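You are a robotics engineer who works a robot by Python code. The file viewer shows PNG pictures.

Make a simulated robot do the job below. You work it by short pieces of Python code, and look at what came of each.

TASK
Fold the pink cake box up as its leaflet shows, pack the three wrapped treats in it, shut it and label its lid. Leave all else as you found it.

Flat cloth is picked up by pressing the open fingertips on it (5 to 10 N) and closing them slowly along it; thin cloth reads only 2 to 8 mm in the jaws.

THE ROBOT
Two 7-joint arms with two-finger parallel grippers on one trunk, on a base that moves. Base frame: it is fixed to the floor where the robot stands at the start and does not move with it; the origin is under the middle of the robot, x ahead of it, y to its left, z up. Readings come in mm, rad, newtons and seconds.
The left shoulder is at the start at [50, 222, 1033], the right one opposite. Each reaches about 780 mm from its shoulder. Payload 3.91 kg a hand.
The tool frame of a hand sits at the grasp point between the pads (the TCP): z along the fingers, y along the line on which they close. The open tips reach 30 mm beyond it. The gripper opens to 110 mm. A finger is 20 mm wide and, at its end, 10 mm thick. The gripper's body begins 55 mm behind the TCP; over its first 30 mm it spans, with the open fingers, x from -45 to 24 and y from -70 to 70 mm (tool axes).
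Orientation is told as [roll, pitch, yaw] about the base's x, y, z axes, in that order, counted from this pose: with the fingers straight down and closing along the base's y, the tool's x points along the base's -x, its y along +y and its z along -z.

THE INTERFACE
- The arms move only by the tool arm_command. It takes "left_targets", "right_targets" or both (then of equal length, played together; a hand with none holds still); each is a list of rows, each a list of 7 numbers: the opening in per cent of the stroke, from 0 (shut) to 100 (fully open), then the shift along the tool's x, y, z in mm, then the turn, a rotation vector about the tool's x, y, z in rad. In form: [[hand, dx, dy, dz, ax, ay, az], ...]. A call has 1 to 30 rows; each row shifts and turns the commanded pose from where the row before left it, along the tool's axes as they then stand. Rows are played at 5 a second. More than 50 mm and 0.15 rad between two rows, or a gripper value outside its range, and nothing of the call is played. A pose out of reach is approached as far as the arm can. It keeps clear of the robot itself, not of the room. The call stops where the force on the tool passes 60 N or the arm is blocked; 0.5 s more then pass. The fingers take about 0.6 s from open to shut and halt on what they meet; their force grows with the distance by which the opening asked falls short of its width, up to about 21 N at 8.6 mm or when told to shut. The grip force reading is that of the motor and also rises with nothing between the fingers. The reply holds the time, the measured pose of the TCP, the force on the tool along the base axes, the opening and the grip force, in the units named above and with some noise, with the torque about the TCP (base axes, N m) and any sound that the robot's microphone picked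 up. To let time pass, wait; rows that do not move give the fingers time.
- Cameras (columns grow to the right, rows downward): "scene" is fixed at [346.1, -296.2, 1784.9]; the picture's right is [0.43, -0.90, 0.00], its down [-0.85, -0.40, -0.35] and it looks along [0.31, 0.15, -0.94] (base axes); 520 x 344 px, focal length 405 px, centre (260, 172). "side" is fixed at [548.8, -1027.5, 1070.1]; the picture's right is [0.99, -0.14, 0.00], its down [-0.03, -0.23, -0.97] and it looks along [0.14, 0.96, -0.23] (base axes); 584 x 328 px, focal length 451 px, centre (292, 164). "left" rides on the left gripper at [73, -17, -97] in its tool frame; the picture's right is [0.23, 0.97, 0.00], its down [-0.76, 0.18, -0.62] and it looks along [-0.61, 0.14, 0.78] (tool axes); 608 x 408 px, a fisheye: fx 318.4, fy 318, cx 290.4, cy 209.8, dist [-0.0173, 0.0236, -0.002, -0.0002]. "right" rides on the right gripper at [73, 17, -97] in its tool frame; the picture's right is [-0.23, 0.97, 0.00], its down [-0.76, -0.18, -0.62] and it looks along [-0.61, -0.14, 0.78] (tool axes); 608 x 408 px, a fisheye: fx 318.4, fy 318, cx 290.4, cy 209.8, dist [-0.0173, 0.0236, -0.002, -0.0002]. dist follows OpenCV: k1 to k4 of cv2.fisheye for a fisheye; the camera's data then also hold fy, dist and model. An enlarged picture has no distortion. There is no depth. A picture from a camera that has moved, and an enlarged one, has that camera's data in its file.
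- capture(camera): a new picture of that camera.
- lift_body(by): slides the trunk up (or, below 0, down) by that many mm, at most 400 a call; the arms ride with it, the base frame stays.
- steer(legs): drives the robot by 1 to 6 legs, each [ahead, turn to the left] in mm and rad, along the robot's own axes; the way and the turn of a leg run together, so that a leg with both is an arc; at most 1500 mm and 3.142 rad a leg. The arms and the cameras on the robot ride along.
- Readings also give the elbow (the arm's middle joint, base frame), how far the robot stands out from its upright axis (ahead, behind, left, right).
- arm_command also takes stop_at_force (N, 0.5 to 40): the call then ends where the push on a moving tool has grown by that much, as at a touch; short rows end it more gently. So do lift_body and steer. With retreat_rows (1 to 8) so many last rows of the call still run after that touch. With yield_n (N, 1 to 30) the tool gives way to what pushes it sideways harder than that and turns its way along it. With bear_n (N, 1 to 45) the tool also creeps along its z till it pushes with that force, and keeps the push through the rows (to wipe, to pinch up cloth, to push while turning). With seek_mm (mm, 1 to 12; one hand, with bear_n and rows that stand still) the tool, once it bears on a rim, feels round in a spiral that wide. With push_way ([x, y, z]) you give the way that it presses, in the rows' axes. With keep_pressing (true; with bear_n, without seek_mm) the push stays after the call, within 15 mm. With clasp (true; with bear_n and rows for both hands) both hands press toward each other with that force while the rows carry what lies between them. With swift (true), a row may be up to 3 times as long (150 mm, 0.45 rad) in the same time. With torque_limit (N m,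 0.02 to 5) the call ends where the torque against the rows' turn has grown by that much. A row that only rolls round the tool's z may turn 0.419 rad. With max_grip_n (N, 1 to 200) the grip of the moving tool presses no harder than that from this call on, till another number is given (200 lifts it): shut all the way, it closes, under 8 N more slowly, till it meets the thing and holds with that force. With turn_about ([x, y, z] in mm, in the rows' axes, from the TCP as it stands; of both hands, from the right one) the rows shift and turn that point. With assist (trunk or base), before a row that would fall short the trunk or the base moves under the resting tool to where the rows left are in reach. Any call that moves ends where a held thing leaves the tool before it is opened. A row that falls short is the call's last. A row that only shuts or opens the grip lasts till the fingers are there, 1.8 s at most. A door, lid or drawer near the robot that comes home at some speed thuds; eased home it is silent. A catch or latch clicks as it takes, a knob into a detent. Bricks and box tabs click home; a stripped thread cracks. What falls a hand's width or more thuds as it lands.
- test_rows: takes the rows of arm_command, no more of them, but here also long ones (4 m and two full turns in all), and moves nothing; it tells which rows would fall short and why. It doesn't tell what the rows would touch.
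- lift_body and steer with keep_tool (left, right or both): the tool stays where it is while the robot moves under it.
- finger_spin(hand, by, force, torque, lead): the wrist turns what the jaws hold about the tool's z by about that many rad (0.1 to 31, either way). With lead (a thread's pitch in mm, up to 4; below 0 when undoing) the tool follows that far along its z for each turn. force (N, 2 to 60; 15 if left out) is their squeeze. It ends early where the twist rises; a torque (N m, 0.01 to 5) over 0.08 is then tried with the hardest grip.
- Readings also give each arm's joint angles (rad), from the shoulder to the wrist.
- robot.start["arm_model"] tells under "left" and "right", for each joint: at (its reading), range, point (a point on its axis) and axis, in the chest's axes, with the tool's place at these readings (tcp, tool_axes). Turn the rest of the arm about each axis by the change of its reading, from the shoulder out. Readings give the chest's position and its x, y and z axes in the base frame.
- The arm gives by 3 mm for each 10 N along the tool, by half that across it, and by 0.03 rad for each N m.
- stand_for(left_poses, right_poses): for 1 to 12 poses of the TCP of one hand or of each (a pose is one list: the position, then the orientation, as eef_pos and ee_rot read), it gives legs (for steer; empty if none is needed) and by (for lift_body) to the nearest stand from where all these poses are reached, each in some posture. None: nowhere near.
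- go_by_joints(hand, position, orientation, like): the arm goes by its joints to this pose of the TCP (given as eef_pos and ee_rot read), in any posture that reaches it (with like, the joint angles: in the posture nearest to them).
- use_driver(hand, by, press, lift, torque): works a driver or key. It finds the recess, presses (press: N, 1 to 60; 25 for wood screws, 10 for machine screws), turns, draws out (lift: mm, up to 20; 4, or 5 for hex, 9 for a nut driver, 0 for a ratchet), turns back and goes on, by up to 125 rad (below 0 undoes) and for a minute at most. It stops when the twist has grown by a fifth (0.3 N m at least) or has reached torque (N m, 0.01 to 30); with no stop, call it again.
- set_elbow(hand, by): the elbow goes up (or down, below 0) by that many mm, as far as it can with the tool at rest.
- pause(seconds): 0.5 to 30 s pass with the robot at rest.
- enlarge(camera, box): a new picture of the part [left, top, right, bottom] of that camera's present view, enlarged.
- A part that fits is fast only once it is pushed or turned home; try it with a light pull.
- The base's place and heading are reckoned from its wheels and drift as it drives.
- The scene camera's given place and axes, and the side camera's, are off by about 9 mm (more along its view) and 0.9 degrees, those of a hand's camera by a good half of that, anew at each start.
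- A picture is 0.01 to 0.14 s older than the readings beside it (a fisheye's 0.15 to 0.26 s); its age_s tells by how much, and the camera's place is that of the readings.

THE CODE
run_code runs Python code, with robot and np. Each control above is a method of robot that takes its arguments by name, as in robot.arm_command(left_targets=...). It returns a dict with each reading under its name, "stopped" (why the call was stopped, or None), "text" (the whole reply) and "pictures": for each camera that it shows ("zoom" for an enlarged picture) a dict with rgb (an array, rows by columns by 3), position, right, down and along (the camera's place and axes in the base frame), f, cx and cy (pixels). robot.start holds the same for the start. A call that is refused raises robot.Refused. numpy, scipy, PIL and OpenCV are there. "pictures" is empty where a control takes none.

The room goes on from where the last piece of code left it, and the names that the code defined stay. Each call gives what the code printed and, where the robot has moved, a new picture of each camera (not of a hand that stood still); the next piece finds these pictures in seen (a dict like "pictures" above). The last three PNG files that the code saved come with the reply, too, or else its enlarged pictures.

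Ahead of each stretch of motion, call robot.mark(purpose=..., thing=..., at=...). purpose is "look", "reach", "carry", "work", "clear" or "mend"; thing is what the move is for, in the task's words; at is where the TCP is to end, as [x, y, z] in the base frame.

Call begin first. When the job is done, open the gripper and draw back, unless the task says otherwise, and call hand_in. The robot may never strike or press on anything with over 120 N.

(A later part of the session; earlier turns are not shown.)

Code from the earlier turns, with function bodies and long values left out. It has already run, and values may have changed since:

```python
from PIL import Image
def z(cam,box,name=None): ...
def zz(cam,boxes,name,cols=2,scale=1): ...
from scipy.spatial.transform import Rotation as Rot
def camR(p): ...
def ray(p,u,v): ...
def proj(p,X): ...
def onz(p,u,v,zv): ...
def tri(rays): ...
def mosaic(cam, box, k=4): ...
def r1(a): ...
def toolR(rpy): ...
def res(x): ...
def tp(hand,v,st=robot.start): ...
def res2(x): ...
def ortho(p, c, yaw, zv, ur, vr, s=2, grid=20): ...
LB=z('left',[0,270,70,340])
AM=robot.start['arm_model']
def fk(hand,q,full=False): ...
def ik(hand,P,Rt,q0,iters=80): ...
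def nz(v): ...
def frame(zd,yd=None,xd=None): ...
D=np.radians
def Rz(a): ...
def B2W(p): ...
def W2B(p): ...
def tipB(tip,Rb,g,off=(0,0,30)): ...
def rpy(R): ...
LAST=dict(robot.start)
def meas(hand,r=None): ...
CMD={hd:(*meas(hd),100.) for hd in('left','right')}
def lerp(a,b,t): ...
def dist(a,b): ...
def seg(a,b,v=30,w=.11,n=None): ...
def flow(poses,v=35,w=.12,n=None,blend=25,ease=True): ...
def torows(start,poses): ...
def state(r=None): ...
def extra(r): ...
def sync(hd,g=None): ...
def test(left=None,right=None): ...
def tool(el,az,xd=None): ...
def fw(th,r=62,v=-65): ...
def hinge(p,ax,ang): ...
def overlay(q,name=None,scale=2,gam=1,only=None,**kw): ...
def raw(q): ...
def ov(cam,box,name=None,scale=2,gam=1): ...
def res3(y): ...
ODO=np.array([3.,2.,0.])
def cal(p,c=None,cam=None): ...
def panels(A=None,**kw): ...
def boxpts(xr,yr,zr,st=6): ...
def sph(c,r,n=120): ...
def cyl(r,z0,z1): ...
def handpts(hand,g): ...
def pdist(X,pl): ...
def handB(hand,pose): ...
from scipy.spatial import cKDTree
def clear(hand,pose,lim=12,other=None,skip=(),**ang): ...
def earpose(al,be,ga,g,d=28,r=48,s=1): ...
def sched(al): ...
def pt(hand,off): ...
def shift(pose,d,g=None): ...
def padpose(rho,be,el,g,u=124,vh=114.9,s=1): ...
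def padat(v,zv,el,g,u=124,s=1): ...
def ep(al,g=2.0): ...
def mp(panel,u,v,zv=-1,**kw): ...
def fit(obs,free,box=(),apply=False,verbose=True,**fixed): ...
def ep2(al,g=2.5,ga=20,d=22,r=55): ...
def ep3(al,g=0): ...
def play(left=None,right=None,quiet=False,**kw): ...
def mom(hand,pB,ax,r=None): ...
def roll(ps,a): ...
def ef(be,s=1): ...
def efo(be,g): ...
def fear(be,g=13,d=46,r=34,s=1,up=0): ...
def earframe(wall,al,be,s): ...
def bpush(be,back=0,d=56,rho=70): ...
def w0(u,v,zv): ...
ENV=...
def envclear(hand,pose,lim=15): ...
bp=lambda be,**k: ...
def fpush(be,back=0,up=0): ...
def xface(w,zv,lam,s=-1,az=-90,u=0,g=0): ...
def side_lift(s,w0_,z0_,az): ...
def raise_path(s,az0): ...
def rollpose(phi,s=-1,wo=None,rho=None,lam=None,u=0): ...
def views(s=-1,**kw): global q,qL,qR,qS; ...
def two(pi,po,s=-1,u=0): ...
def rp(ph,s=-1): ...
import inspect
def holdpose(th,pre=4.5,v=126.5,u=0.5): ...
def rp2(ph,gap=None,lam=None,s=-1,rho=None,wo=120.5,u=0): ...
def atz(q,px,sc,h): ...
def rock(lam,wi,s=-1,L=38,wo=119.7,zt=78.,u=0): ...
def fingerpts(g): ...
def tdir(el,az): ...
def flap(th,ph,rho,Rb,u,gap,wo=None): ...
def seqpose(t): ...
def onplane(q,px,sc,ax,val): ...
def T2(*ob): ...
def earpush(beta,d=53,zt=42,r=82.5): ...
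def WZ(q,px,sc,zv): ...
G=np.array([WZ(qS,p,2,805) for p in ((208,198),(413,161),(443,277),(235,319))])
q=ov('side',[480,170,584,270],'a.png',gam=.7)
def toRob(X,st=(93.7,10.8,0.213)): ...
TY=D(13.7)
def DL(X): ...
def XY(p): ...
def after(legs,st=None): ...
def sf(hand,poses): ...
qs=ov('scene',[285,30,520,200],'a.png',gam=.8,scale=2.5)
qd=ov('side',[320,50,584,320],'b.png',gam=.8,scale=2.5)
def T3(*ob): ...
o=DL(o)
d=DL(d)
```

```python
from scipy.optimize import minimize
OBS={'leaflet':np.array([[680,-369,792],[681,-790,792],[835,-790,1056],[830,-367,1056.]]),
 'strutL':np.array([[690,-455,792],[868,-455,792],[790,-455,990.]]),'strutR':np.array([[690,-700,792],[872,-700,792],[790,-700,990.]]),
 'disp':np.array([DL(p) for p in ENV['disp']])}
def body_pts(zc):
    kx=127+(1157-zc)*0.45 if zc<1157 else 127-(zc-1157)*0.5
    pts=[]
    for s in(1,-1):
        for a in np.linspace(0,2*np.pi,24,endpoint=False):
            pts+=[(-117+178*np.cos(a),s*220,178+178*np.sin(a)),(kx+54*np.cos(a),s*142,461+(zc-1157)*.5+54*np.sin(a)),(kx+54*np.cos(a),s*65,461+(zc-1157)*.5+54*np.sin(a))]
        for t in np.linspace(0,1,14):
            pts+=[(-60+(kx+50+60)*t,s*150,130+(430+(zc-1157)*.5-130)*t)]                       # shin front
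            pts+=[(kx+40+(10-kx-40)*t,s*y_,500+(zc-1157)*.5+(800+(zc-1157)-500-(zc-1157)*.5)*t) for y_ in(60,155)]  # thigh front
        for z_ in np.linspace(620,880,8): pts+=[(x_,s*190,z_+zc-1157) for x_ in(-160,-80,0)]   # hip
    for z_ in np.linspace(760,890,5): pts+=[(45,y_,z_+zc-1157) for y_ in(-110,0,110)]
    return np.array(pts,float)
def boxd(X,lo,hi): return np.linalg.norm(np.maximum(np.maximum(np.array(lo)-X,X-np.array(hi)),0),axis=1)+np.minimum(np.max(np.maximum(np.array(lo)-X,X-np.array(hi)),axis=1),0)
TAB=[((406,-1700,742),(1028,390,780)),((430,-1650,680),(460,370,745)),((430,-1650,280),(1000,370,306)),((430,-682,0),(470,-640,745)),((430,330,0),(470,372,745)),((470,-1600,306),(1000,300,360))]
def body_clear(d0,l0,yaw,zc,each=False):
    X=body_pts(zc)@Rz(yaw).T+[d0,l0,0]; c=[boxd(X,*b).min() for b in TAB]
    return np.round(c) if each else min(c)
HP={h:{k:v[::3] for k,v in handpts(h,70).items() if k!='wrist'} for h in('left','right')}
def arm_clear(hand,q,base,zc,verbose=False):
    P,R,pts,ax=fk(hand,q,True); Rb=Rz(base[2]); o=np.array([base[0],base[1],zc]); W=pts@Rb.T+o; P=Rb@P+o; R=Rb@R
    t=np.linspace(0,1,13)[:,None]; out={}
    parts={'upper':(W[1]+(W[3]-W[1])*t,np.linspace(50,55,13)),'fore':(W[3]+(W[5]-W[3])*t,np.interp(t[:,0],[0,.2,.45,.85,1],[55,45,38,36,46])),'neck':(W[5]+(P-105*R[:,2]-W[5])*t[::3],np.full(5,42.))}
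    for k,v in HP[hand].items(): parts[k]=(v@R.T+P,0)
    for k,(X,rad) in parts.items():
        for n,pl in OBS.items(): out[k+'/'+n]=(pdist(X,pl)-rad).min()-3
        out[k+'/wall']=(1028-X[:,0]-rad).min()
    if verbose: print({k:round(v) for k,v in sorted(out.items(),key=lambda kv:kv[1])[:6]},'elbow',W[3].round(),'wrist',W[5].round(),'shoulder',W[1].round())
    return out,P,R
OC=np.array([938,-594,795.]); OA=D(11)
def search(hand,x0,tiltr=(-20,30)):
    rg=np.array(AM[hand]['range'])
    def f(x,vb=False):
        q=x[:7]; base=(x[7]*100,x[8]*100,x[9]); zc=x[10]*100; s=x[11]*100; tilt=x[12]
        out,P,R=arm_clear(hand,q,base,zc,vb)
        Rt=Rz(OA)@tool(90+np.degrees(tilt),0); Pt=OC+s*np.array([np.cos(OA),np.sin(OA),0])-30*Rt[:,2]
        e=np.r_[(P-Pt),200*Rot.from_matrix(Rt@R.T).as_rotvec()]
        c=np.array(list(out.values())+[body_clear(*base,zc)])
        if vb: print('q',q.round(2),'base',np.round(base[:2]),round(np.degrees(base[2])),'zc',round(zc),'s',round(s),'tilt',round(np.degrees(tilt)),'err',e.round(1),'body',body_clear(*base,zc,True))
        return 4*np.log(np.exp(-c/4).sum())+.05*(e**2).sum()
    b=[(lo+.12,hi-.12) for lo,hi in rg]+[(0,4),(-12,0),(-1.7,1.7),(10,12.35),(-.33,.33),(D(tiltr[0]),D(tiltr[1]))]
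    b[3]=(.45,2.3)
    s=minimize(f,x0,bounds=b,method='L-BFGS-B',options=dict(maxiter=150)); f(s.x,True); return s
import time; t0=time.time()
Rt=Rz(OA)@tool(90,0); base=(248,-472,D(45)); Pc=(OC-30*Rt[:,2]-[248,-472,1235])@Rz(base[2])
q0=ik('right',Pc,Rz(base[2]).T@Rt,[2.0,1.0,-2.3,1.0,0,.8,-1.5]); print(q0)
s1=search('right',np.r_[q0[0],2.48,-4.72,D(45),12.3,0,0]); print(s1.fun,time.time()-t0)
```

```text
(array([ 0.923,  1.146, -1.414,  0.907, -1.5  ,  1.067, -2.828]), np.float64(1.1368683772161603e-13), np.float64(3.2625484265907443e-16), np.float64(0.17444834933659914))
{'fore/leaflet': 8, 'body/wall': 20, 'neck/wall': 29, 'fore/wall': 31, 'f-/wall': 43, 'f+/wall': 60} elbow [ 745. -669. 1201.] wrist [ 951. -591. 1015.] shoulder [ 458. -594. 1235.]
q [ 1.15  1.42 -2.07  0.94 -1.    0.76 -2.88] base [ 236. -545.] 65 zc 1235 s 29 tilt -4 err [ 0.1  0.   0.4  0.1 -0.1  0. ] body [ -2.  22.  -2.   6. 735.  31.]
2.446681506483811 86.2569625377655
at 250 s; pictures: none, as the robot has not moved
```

```python
def samp(pl,step=5):
    out=[]
    for i in range(1,len(pl)-1):
        a,b,c=pl[0],pl[i],pl[i+1]; n=int(max(np.linalg.norm(b-a),np.linalg.norm(c-a),np.linalg.norm(c-b))/step)+1
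        u_,v_=np.meshgrid(np.arange(n+1),np.arange(n+1)); m=u_+v_<=n; out.append(a+np.outer(u_[m]/n,b-a)+np.outer(v_[m]/n,c-a))
    return np.vstack(out)
KD=cKDTree(np.vstack([samp(p) for p in OBS.values()]))
tt=np.linspace(0,1,16)[:,None]; RF=np.interp(tt[:,0],[0,.2,.45,.85,1],[55,45,36,34,45])
def swivel(S,W,n=72):
    c=W-S; Ld=np.linalg.norm(c)
    if Ld>580: return None
    e=c/Ld; a=(298**2-289**2+Ld**2)/(2*Ld); rad=np.sqrt(298**2-a*a); up=nz(np.array([0,0,1.])-e*e[2]); lf=np.cross(up,e); out=[]
    for ph in np.arange(-180,180,360/n):
        E=S+a*e+rad*(np.cos(D(ph))*up+np.sin(D(ph))*lf)
        X=np.vstack([E+(W-E)*tt,S+(E-S)*tt]); rr=np.r_[RF,np.full(16,52)]
        out.append((ph,min((KD.query(X)[0]-rr-3).min(),(X[:,2]-rr-795).min()),E))
    return out
for el in(20,30,40,50):
  for zs in(1050,1150,1235):
    for ls in(-100,-200,-300):
        a=D(-79); t=np.array([np.cos(D(el))*np.cos(a),np.cos(D(el))*np.sin(a),-np.sin(D(el))]); W=np.array([938,-594,800])-220*t
        o=swivel(np.array([430,ls,zs]),W)
        if o is None: continue
        b=max(o,key=lambda x:x[1]); ok=[x[0] for x in o if x[1]>12]
        print(el,zs,ls,'dist',round(np.linalg.norm(W-[430,ls,zs])),'best',b[0],round(b[1]),b[2].round(),'ok',(min(ok),max(ok)) if ok else None,'wrist',W.round())
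```

```text
20 1050 -100 dist 579 best 70.0 35 [ 697. -211.  977.] ok (np.float64(-180.0), np.float64(175.0)) wrist [ 899. -391.  875.]
20 1050 -200 dist 535 best 60.0 35 [ 726. -208. 1018.] ok (np.float64(30.0), np.float64(150.0)) wrist [ 899. -391.  875.]
20 1050 -300 dist 508 best 75.0 35 [ 709. -210.  997.] ok (np.float64(45.0), np.float64(135.0)) wrist [ 899. -391.  875.]
20 1150 -200 dist 576 best 100.0 18 [ 685. -243. 1002.] ok (np.float64(65.0), np.float64(140.0)) wrist [ 899. -391.  875.]
20 1150 -300 dist 551 best 95.0 16 [ 683. -246. 1003.] ok (np.float64(75.0), np.float64(120.0)) wrist [ 899. -391.  875.]
30 1050 -100 dist 580 best 105.0 22 [ 691. -218.  967.] ok (np.float64(50.0), np.float64(165.0)) wrist [ 902. -407.  910.]
30 1050 -200 dist 534 best 110.0 38 [ 706. -196.  938.] ok (np.float64(50.0), np.float64(160.0)) wrist [ 902. -407.  910.]
30 1050 -300 dist 503 best 105.0 29 [ 692. -210.  941.] ok (np.float64(60.0), np.float64(140.0)) wrist [ 902. -407.  910.]
30 1150 -200 dist 568 best 100.0 9 [ 694. -237. 1016.] ok None wrist [ 902. -407.  910.]
30 1150 -300 dist 540 best 100.0 6 [ 687. -242. 1010.] ok None wrist [ 902. -407.  910.]
40 1050 -200 dist 539 best 110.0 18 [ 712. -214.  956.] ok (np.float64(85.0), np.float64(135.0)) wrist [ 906. -429.  941.]
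40 1050 -300 dist 505 best 110.0 12 [ 699. -227.  945.] ok None wrist [ 906. -429.  941.]
40 1150 -200 dist 568 best 105.0 -9 [ 697. -248. 1026.] ok None wrist [ 906. -429.  941.]
40 1150 -300 dist 535 best 100.0 -9 [ 695. -249. 1025.] ok None wrist [ 906. -429.  941.]
40 1235 -300 dist 574 best -150.0 -29 [ 637. -388. 1040.] ok None wrist [ 906. -429.  941.]
50 1050 -200 dist 551 best 105.0 -6 [ 717. -241.  983.] ok None wrist [ 911. -455.  969.]
50 1050 -300 dist 512 best 110.0 -7 [ 709. -248.  960.] ok None wrist [ 911. -455.  969.]
50 1150 -200 dist 574 best 100.0 -29 [ 700. -275. 1048.] ok None wrist [ 911. -455.  969.]
50 1150 -300 dist 537 best 95.0 -26 [ 708. -266. 1048.] ok None wrist [ 911. -455.  969.]
50 1235 -300 dist 571 best 40.0 -30 [ 711. -345. 1145.] ok None wrist [ 911. -455.  969.]
at 250 s; pictures: none, as the robot has not moved
```

```python
qS=ov('scene',[270,150,430,280])
def T4(*ob):
    X,e=tri([ray(q_,px[0]/sc-.5,px[1]/sc-.5) for q_,px,sc in ob]); return X.round(1),np.round(e,1)
for a,b in(((623,508),(532,622)),((655,409),(637,616)),((858,487),(690,713)),((828,588),(567,724))): print('Y',T4((qS,a,2),(qd,b,2.5)))
print('G',T4((qS,(235,319),2),(qd,(514,484),2.5)),'label FR',T4((qS,(740,414),2),(qd,(622,509),2.5)),'label FL',T4((qS,(562,380),2),(qd,(570,457),2.5)),'label BR',T4((qS,(762,166),2),(qd,(859,475),2.5)))
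print('disp FR foot',WZ(qd,(720,671),2.5,789).round(),'BR foot',WZ(qd,(925,632),2.5,789).round(),'FL foot',WZ(qd,(614,574),2.5,789).round(),WZ(qS,(492,340),2,789).round(), 'yellow foot',WZ(qd,(568,756),2.5,789).round(),WZ(qd,(690,746),2.5,789).round())
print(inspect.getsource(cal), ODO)
```

```text
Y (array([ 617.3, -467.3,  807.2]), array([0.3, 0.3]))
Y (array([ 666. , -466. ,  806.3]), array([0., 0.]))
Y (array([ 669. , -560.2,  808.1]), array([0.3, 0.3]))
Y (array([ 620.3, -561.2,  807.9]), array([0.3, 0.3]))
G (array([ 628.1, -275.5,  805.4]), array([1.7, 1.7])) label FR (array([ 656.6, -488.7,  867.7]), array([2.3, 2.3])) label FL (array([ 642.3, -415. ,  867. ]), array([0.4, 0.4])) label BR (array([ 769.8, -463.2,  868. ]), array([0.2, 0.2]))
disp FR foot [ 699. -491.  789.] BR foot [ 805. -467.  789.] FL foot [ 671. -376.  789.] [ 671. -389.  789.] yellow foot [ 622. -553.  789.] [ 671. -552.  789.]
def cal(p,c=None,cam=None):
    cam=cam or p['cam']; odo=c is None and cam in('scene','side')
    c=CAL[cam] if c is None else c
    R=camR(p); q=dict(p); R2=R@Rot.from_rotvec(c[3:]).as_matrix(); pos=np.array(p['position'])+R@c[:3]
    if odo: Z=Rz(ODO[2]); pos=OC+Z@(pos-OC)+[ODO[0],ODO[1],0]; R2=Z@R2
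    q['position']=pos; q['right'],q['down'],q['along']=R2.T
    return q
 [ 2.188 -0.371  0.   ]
at 250 s; pictures: 514_zoom.png
```

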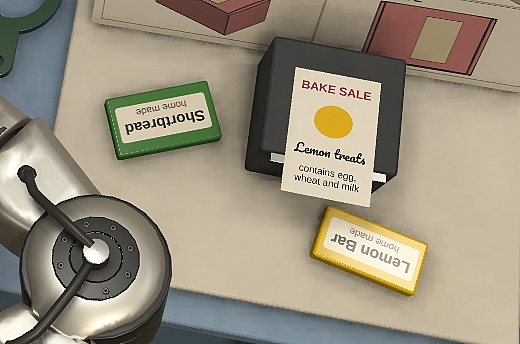

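```python
ORG=OC.copy(); OC=np.array([500.,0,0])
def tipW(tip,R,g): return (np.array(tip,float)-30*R[:,2],R,float(g))
def show(hand,path,other=None,skip=(),lim=12,**ang):
    for p in path: print(W2B(p[0]+30*p[1][:,2]).round(0),round(p[2]),clear(hand,p,lim,other=other,skip=skip,**ang),'|',envclear(hand,p,lim))
ENV['disp']=np.array([[772,-352,867],[803,-470,867],[680,-502,867],[655,-488,867],[640,-414,867],[652,-386,867.]])
RG=tool(90,-54.6); gG=tipW((680,-299,796),RG,72)
gG_up=tipW((678,-296,850),RG,72)
c=CMD['right']
pathR=flow([c,shift(c,(0,0,45),10),tipB((15,-250,112),tool(90,-35),50),gG_up],v=40,w=.13)
pathR[0]=(pathR[0][0],pathR[0][1],0)
show('right',pathR+[gG],front=87,back=87)
RY=tool(82,-88.2); gY=tipW((644,-544,797),RY,62)
show('right',[gY,tipW((644,-544,850),RY,62)])
pG=tipB((12,-61,6),tool(90,0),54); pY=tipB((36,8,6.5),tool(82,0),44)
show('right',[pG,pY],other=tipB((0,115.5,35),tool(90,0),8),front=87,back=87,lim=20)
test(right=pathR+[gG]); test(right=pathR+seg(gG_up,tipW((644,-544,850),RY,62),v=60)+[gY])
```

```text
[   2. -113.   98.] 0  | 
[   3. -125.  122.] 13  | 
[   5. -153.  120.] 21  | 
[   8. -180.  118.] 30  | 
[  11. -208.  116.] 38  | 
[  14. -235.  113.] 46  | 
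[  23. -266.  106.] 53  | 
[  40. -299.   96.] 58  | 
[  56. -332.   85.] 64  | 
[  72. -364.   74.] 69  | 
[  80. -381.   68.] 72  | 
[  82. -384.   14.] 72  | f+/board 6, f+/green 10, f-/board 6, f-/green 11
[  22. -624.   15.] 62  | f+/board 6, f-/board 6, body/disp 12
[  22. -624.   68.] 62  | 
[ 12. -61.   6.] 54 f+/table 8, f-/table 8, f-/feR 12, f-/beR 8, f-/oR 10, f-/sR 4, f-/iR 4, body/beR 16, body/oR 13, body/sR 13, body/iR 13 | 
[36.  8.  7.] 44 f+/table 7, f-/table 7, body/lid 13, other hand 1 | 
right 12 every row is in reach
right 18 every row is in reach
at 250 s; pictures: scene, side
```

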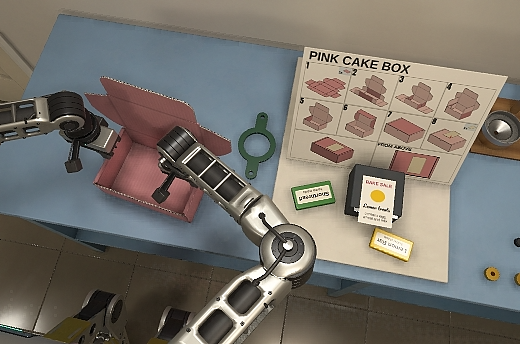

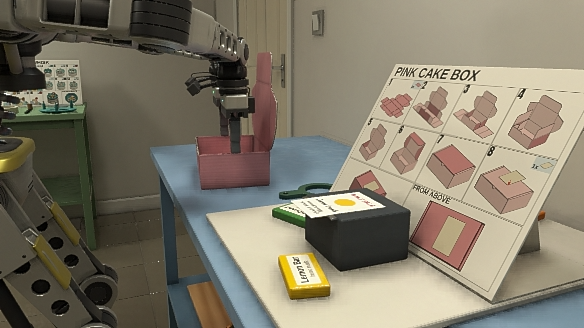

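```python
cl=CMD['left']
pathL=flow([cl,shift(cl,(0,0,42),5),shift(cl,(-5,95,48),24)],v=30)
pathL[0]=(pathL[0][0],pathL[0][1],0)
robot.mark(purpose='reach',thing='green wrapped treat',at=[float(x) for x in gG[0]])
r=play(left=pathL,right=pathR); sync('left',24); sync('right',72)
qR=ov('right',[130,20,470,330],'b.png',gam=.8)
q=ov('side',[190,125,280,195],'a.png',gam=.6)
qS=ov('scene',[70,110,250,240],'c.png',gam=.7,scale=2.5)
```

```text
left joints allow a turn about the tool's z of: [3.665, -2.094] | right joints allow a turn about the tool's z of: [4.712, -1.222] | stops so far: 1, the hardest at 62 N
left tipB [ -4.  210.9 117.1] F_B [ 0.2 -0.9  0.3] T [-0.02, 0.0, 0.03] gap 26.4 gf 0.1 off cmd [ 1.7  0.5 -9.8] 0.008 q [1.487, 0.66, -1.574, 1.552, 1.506, -1.517, 0.789]
right tipB [  77.8 -381.2   57.2] F_B [ 0.4 -0.4  0.1] T [-0.01, -0.01, 0.0] gap 79.5 gf 0.0 off cmd [ -2.5  -0.6 -11. ] 0.006 q [1.37, 0.972, -1.588, 1.164, -1.6, 1.365, -1.782]
at 253 s; pictures: scene, right, left, side, b.png, a.png, c.png
```

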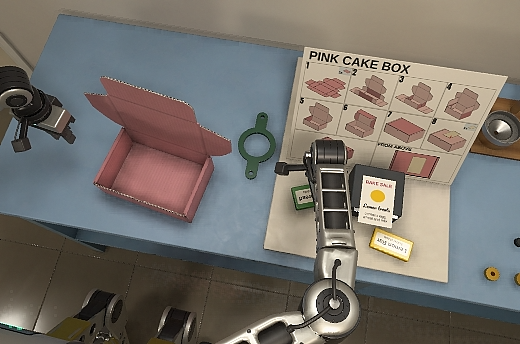

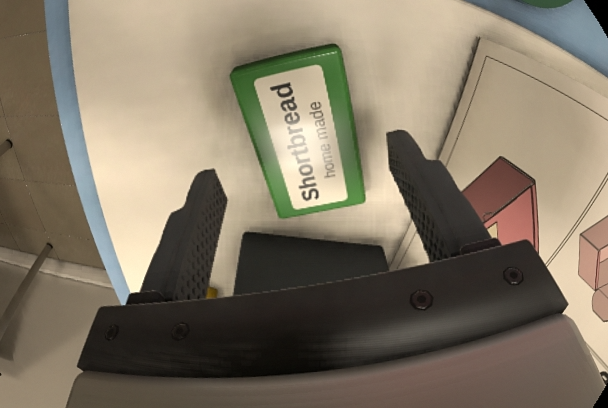

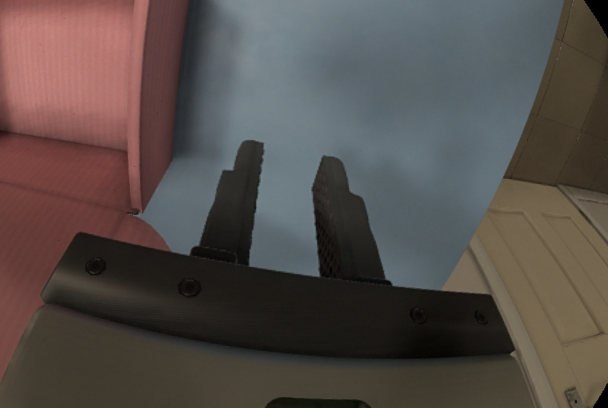

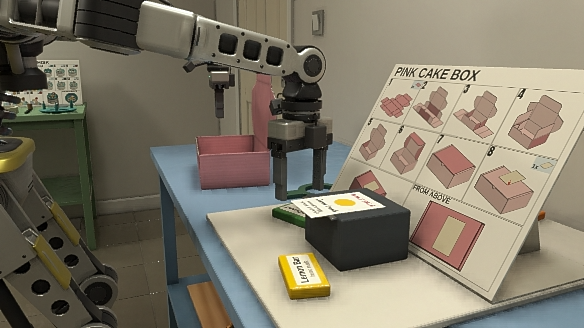

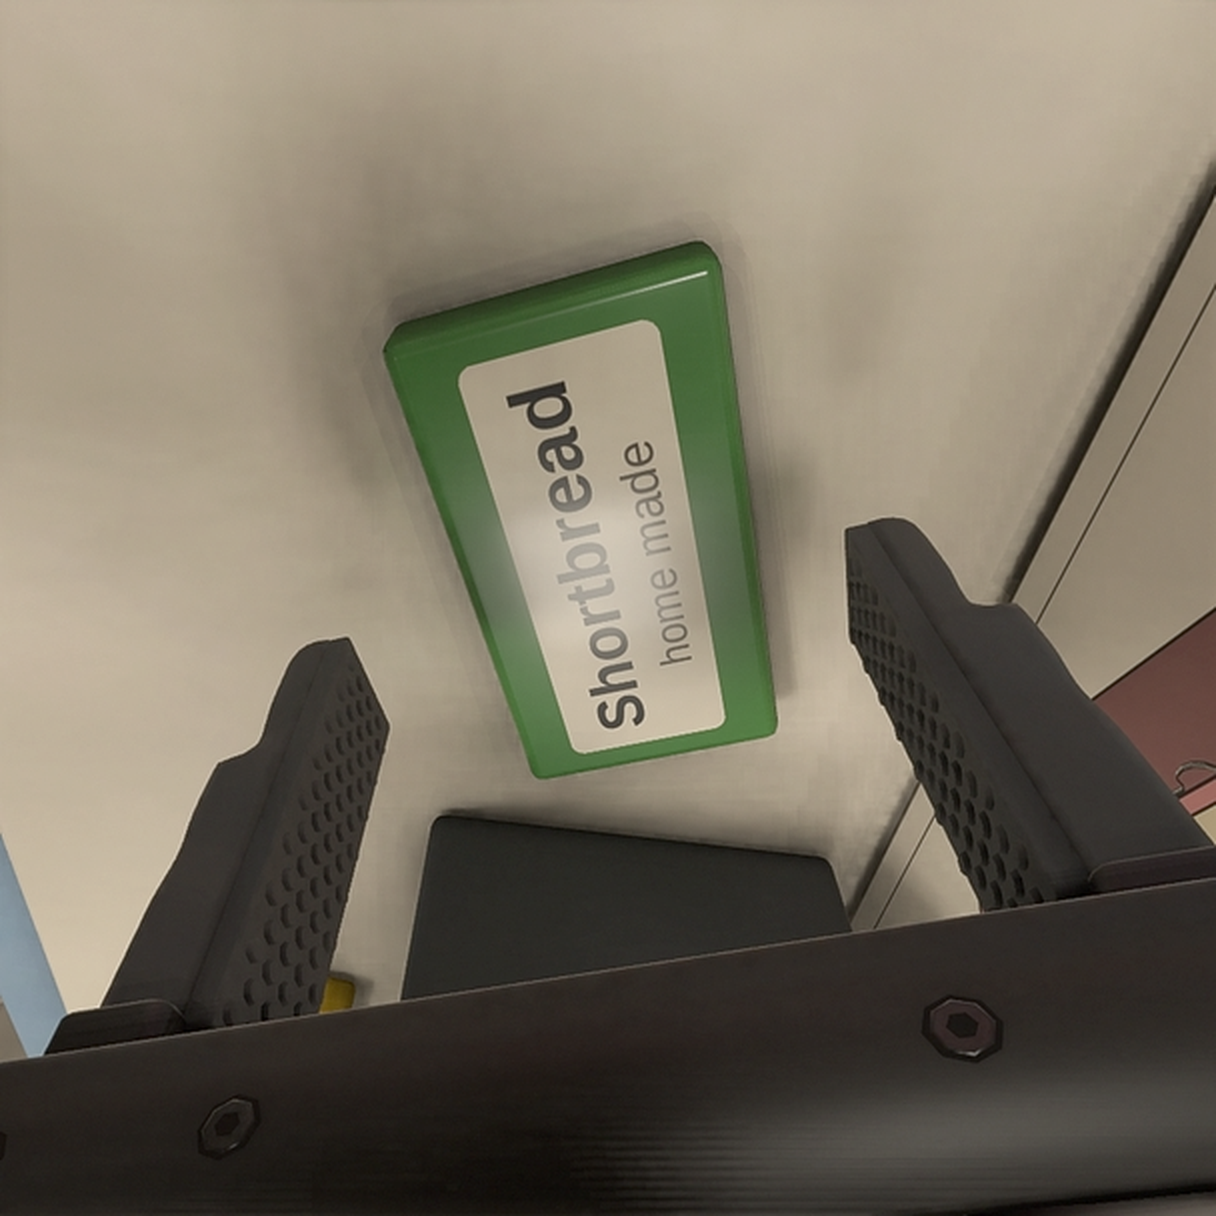

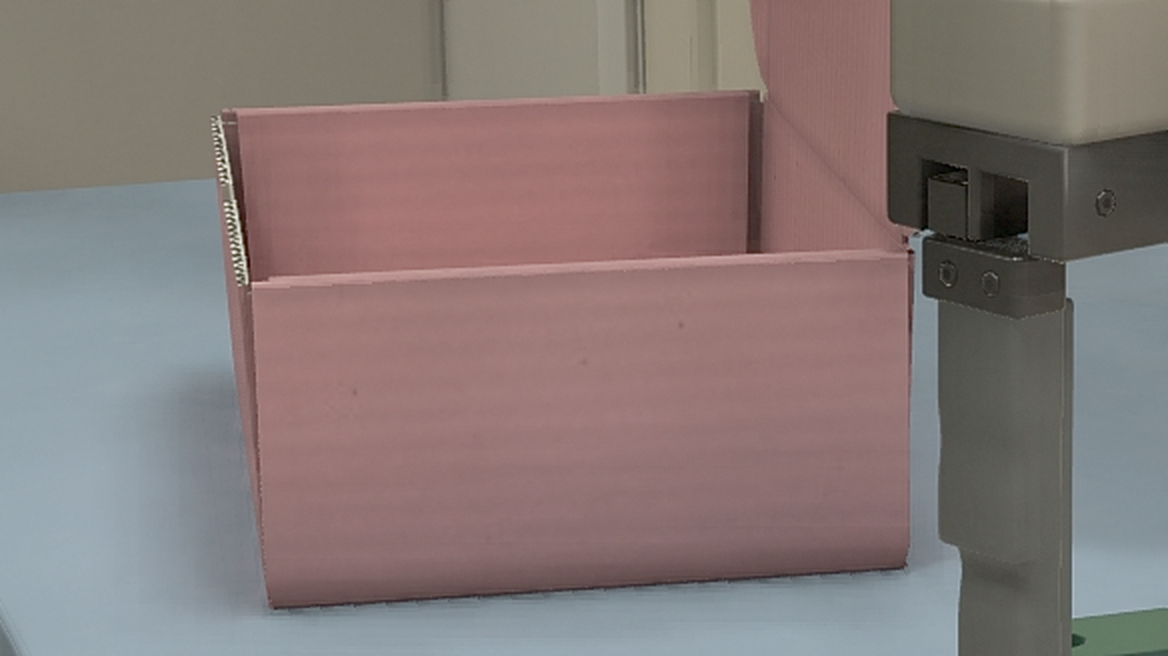

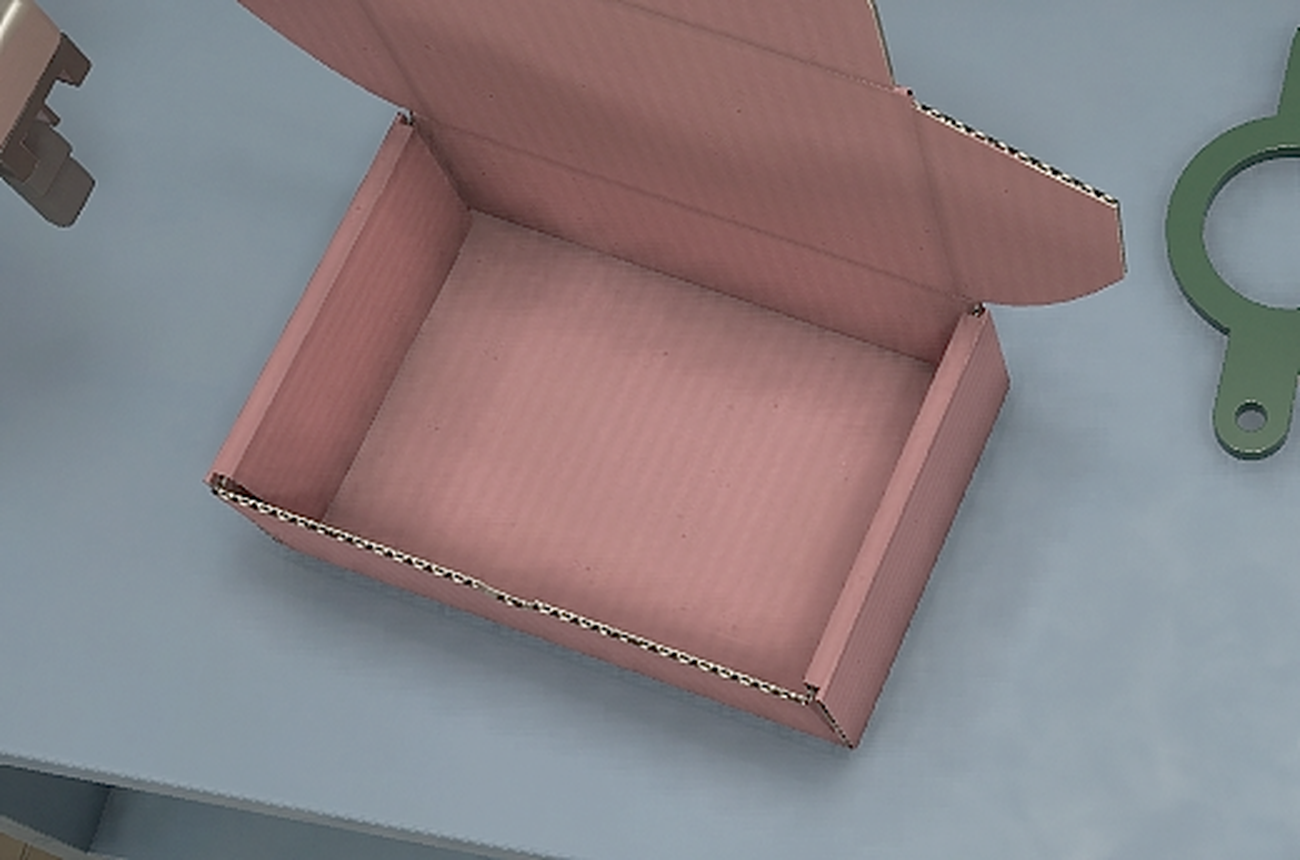

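```python
pxs=((719,262),(778,735),(537,781),(383,352))
Gc=[]
for g_,px in zip(G,pxs):
    o=qS['position']; X,e=tri([(o,nz(g_-o)),ray(qR,px[0]/2-.5,px[1]/2-.5)]); Gc.append(X); print(X.round(1),np.round(e,1),WZ(qR,px,2,805).round(1))
Gc=np.array([WZ(qR,px,2,805) for px in pxs]); ax=(Gc[1]-Gc[0]+Gc[2]-Gc[3])/2; azG=np.degrees(np.arctan2(ax[1],ax[0])); print(Gc.mean(0),azG,np.linalg.norm(ax),np.linalg.norm(Gc[0]-Gc[3]))
print('foot',[WZ(qR,(400,324),2,h).round(1) for h in(789,792,795)])
```

```text
[ 672.8 -242.6  816.2] [1.2 1.2] [ 676.  -244.5  805. ]
[ 732.4 -322.8  806.6] [0.2 0.2] [ 733.6 -323.7  805. ]
[ 686.2 -356.2  805.5] [1.3 1.3] [ 687.7 -357.   805. ]
[ 628.4 -276.8  802.6] [1.9 1.9] [ 629.8 -277.5  805. ]
[ 681.787 -300.696  805.   ] -53.97634542014729 98.14538521198409 56.788214631793586
foot [array([ 630.1, -276.7,  789. ]), array([ 630.4, -275.8,  792. ]), array([ 630.6, -275. ,  795. ])]
at 253 s; pictures: none, as the robot has not moved
```

```python
RG=tool(90,-54.2); gG=tipW((681,-300,796),RG,70)
r=play(right=flow([CMD['right'],gG],v=25),quiet=True)
r=play(right=[(gG[0],gG[1],0)],max_grip_n=15)
pG=tipB((12,-56,7),tool(90,0),0)
c=CMD['right']
path=flow([c,shift(c,(-4,6,75)),tipB((15,-250,108),tool(90,-28),0),tipB((8,-130,110),tool(90,-4),0),tipB((12,-56,105),tool(90,0),0),tipB((12,-56,22),tool(90,0),0)],v=42,w=.13,blend=30)
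def treatpts(size,off=0): return boxpts((off-size[0]/2,off+size[0]/2),(-size[1]/2,size[1]/2),(19,37),6)
for p in path:
    X=W2B(treatpts((100,59))@p[1].T+p[0]); dd={n:pdist(X,pl).min() for n,pl in panels(front=87,back=87)[0].items() if n in('oR','sR','iR','front','back','lid','wR')}
    print(W2B(p[0]+30*p[1][:,2]).round(0),min(dd,key=dd.get),round(min(dd.values())),clear('right',(p[0],p[1],54),10,front=87,back=87),envclear('right',(p[0],p[1],54),10))
if 50<LAST['right_finger_gap']<62:
    robot.mark(purpose='carry',thing='green wrapped treat',at=[float(x) for x in pG[0]])
    r=play(right=path)
    qR=ov('right',[130,20,470,330],'b.png',gam=.7)
```

```text
right joints allow a turn about the tool's z of: [4.712, -1.047] | stops so far: 1, the hardest at 62 N
left_mean force: [-0.12, 0.09, 0.02] | right_mean force: [0.06, 0.19, 0.24] | right joints allow a turn about the tool's z of: [4.712, -1.047] | stops so far: 1, the hardest at 62 N
left tipB [ -3.9 210.8 117.2] F_B [0.2 0.5 0.2] T [0.03, -0.01, -0.03] gap 26.4 gf 0.1 off cmd [ 0.1 -0.1  0.1] 0.002 q [1.494, 0.66, -1.566, 1.555, 1.513, -1.531, 0.789]
right tipB [  84.3 -388.    13.2] F_B [ 0.1  0.9 -1. ] T [0.04, 0.05, 0.01] gap 57.5 gf 12.6 off cmd [ 1.1 -2.9 -1. ] 0.006 q [1.29, 0.93, -1.581, 1.079, -1.614, 1.281, -1.831]
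[  82. -383.   35.] wR 178  
[  79. -379.   76.] wR 156  
[  68. -356.   92.] wR 131  
[  53. -327.   97.] wR 110  
[  39. -297.  101.] wR 99  
[  24. -268.  105.] wR 86  
[  14. -235.  108.] wR 60  
[  12. -199.  109.] wR 26  
[  10. -162.  109.] wR 18  
[   9. -124.  109.] lid 22  
[ 11. -83. 107.] lid 21  
[ 12. -56.  84.] back 19  
[ 12. -56.  43.] back 17 f-/sR 9, f-/iR 9 
[ 12. -56.  22.] back 15 f-/sR 9, f-/iR 9 
right joints allow a turn about the tool's z of: [5.061, -1.047] | stops so far: 1, the hardest at 62 N
left tipB [ -3.9 210.7 117.3] F_B [ 0.2 -0.2  0.5] T [-0.03, -0.01, -0.02] gap 26.4 gf 0.2 off cmd [ 0.2 -0.2  0.2] 0.002 q [1.496, 0.66, -1.566, 1.555, 1.513, -1.531, 0.789]
right tipB [ 12.3 -59.7  16.1] F_B [ 0.   1.4 -0.2] T [-0.01, -0.03, 0.0] gap 57.5 gf 13.0 off cmd [ 0.3 -3.7 -5.9] 0.003 q [1.318, 0.428, -1.642, 1.445, -1.778, 1.37, -1.983]
at 259 s; pictures: scene, right, side, b.png
```

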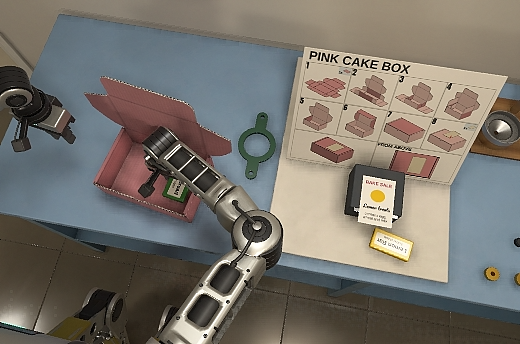

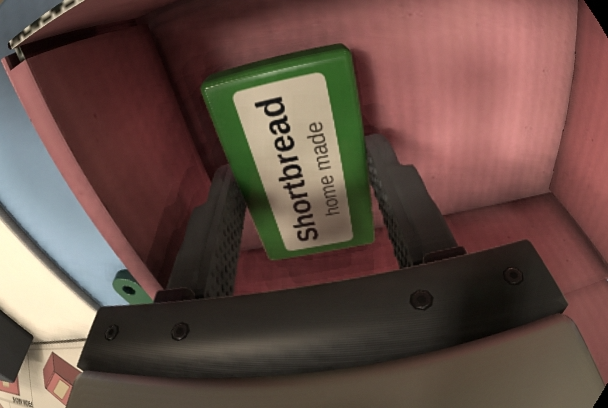

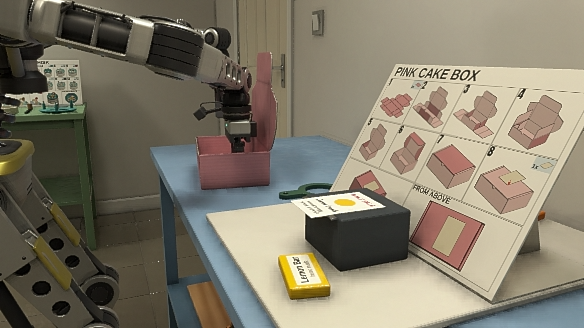

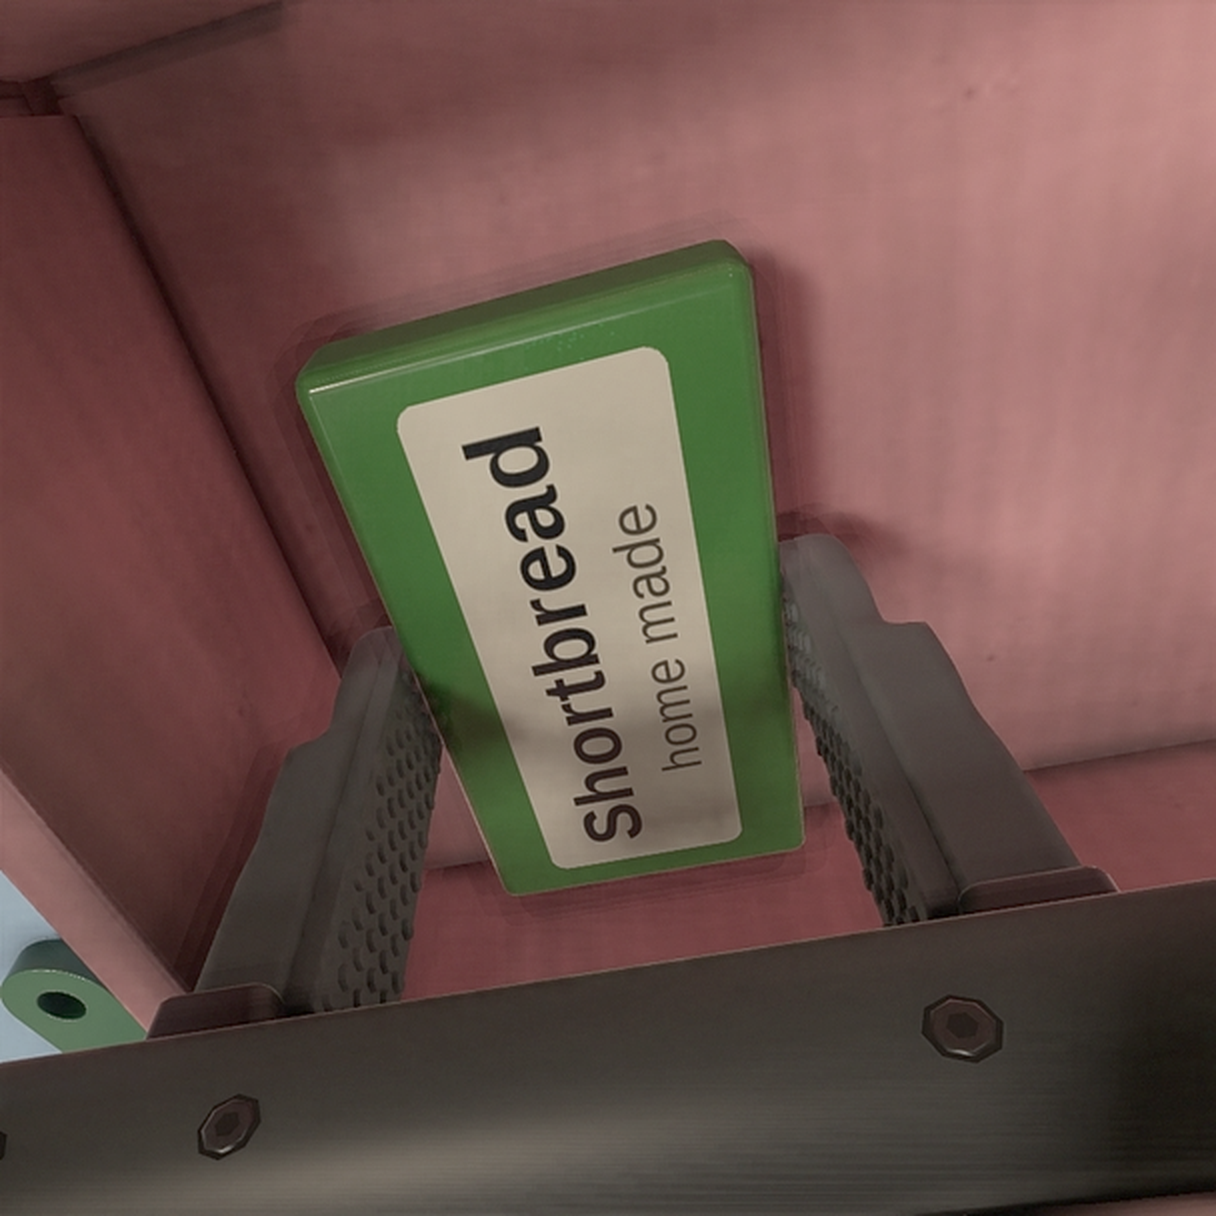

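```python
sync('right',0)
r=play(right=seg(CMD['right'],tipB((12,-57,2),tool(90,0),0),n=4),stop_at_force=3)
sync('right',59); c=CMD['right']
r=play(right=[c],quiet=True)
RY=tool(82,-88.2); gY=tipW((644,-544,797),RY,62); gY_up=tipW((640,-546,850),RY,62)
path=flow([c,shift(c,(0,0,108)),tipB((0,-250,122),tool(88,-35),60),tipB((-20,-480,122),tool(84,-78),62),tipB((0,-610,105),tool(82,-92),62),gY_up],v=44,w=.13,blend=30)
show('right',path,front=87,back=87)
robot.mark(purpose='reach',thing='yellow wrapped treat',at=[float(x) for x in gY[0]])
r=play(right=path); sync('right',62)
qR=ov('right',[130,0,470,330],'b.png',gam=.8)
q=ov('side',[250,120,420,320],'a.png',gam=.7)
```

```text
right joints allow a turn about the tool's z of: [5.411, -1.047] | stops so far: 1, the hardest at 62 N
left tipB [ -3.9 210.8 117.3] F_B [-0.2 -0.8 -0.3] T [0.0, 0.01, 0.05] gap 26.4 gf 0.0 off cmd [ 0.1 -0.1  0.2] 0.002 q [1.496, 0.66, -1.566, 1.555, 1.513, -1.531, 0.789]
right tipB [ 12.8 -54.8   3.5] F_B [-0.6 -0.   0.3] T [-0.04, -0.03, 0.0] gap 57.5 gf 12.4 off cmd [0.7 2.2 1.5] 0.002 q [1.299, 0.407, -1.653, 1.414, -1.792, 1.349, -1.993]
left_mean force: [-0.09, 0.05, -0.24] | right_mean force: [-0.36, -0.03, 0.11] | right joints allow a turn about the tool's z of: [5.411, -1.047] | stops so far: 1, the hardest at 62 N
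[ 13. -55.  25.] 59 f-/beR 12, f-/sR 7, f-/iR 7 | 
[ 13. -55.  69.] 59  | 
[ 12. -62. 109.] 59  | 
[  10. -100.  114.] 59  | 
[   7. -141.  116.] 59  | 
[   5. -181.  118.] 60  | 
[   2. -222.  121.] 60  | 
[  -1. -263.  122.] 60  | 
[  -4. -302.  122.] 60  | 
[  -8. -341.  122.] 61  | 
[ -11. -380.  122.] 61  | 
[ -15. -419.  122.] 61  | 
[ -18. -458.  122.] 62  | 
[ -17. -500.  119.] 62  | 
[ -10. -543.  114.] 62  | 
[  -4. -585.  108.] 62  | 
[   9. -618.   86.] 62  | 
[  18. -626.   68.] 62  | 
right joints allow a turn about the tool's z of: [4.712, -1.222] | stops so far: 1, the hardest at 62 N
left tipB [ -4.  210.6 117.3] F_B [-0.1  0.   0.2] T [-0.01, -0.01, 0.03] gap 26.4 gf 0.1 off cmd [-0.  -0.3  0.2] 0.0 q [1.504, 0.66, -1.571, 1.557, 1.52, -1.531, 0.791]
right tipB [  16.9 -622.1   69.9] F_B [-0.5  0.2  0.7] T [-0.03, 0.02, 0.0] gap 68.5 gf 0.0 off cmd [-0.8  3.4  1.7] 0.007 q [1.382, 1.196, -1.604, 0.789, -1.611, 1.344, -1.775]
at 265 s; pictures: scene, right, side, b.png, a.png
```

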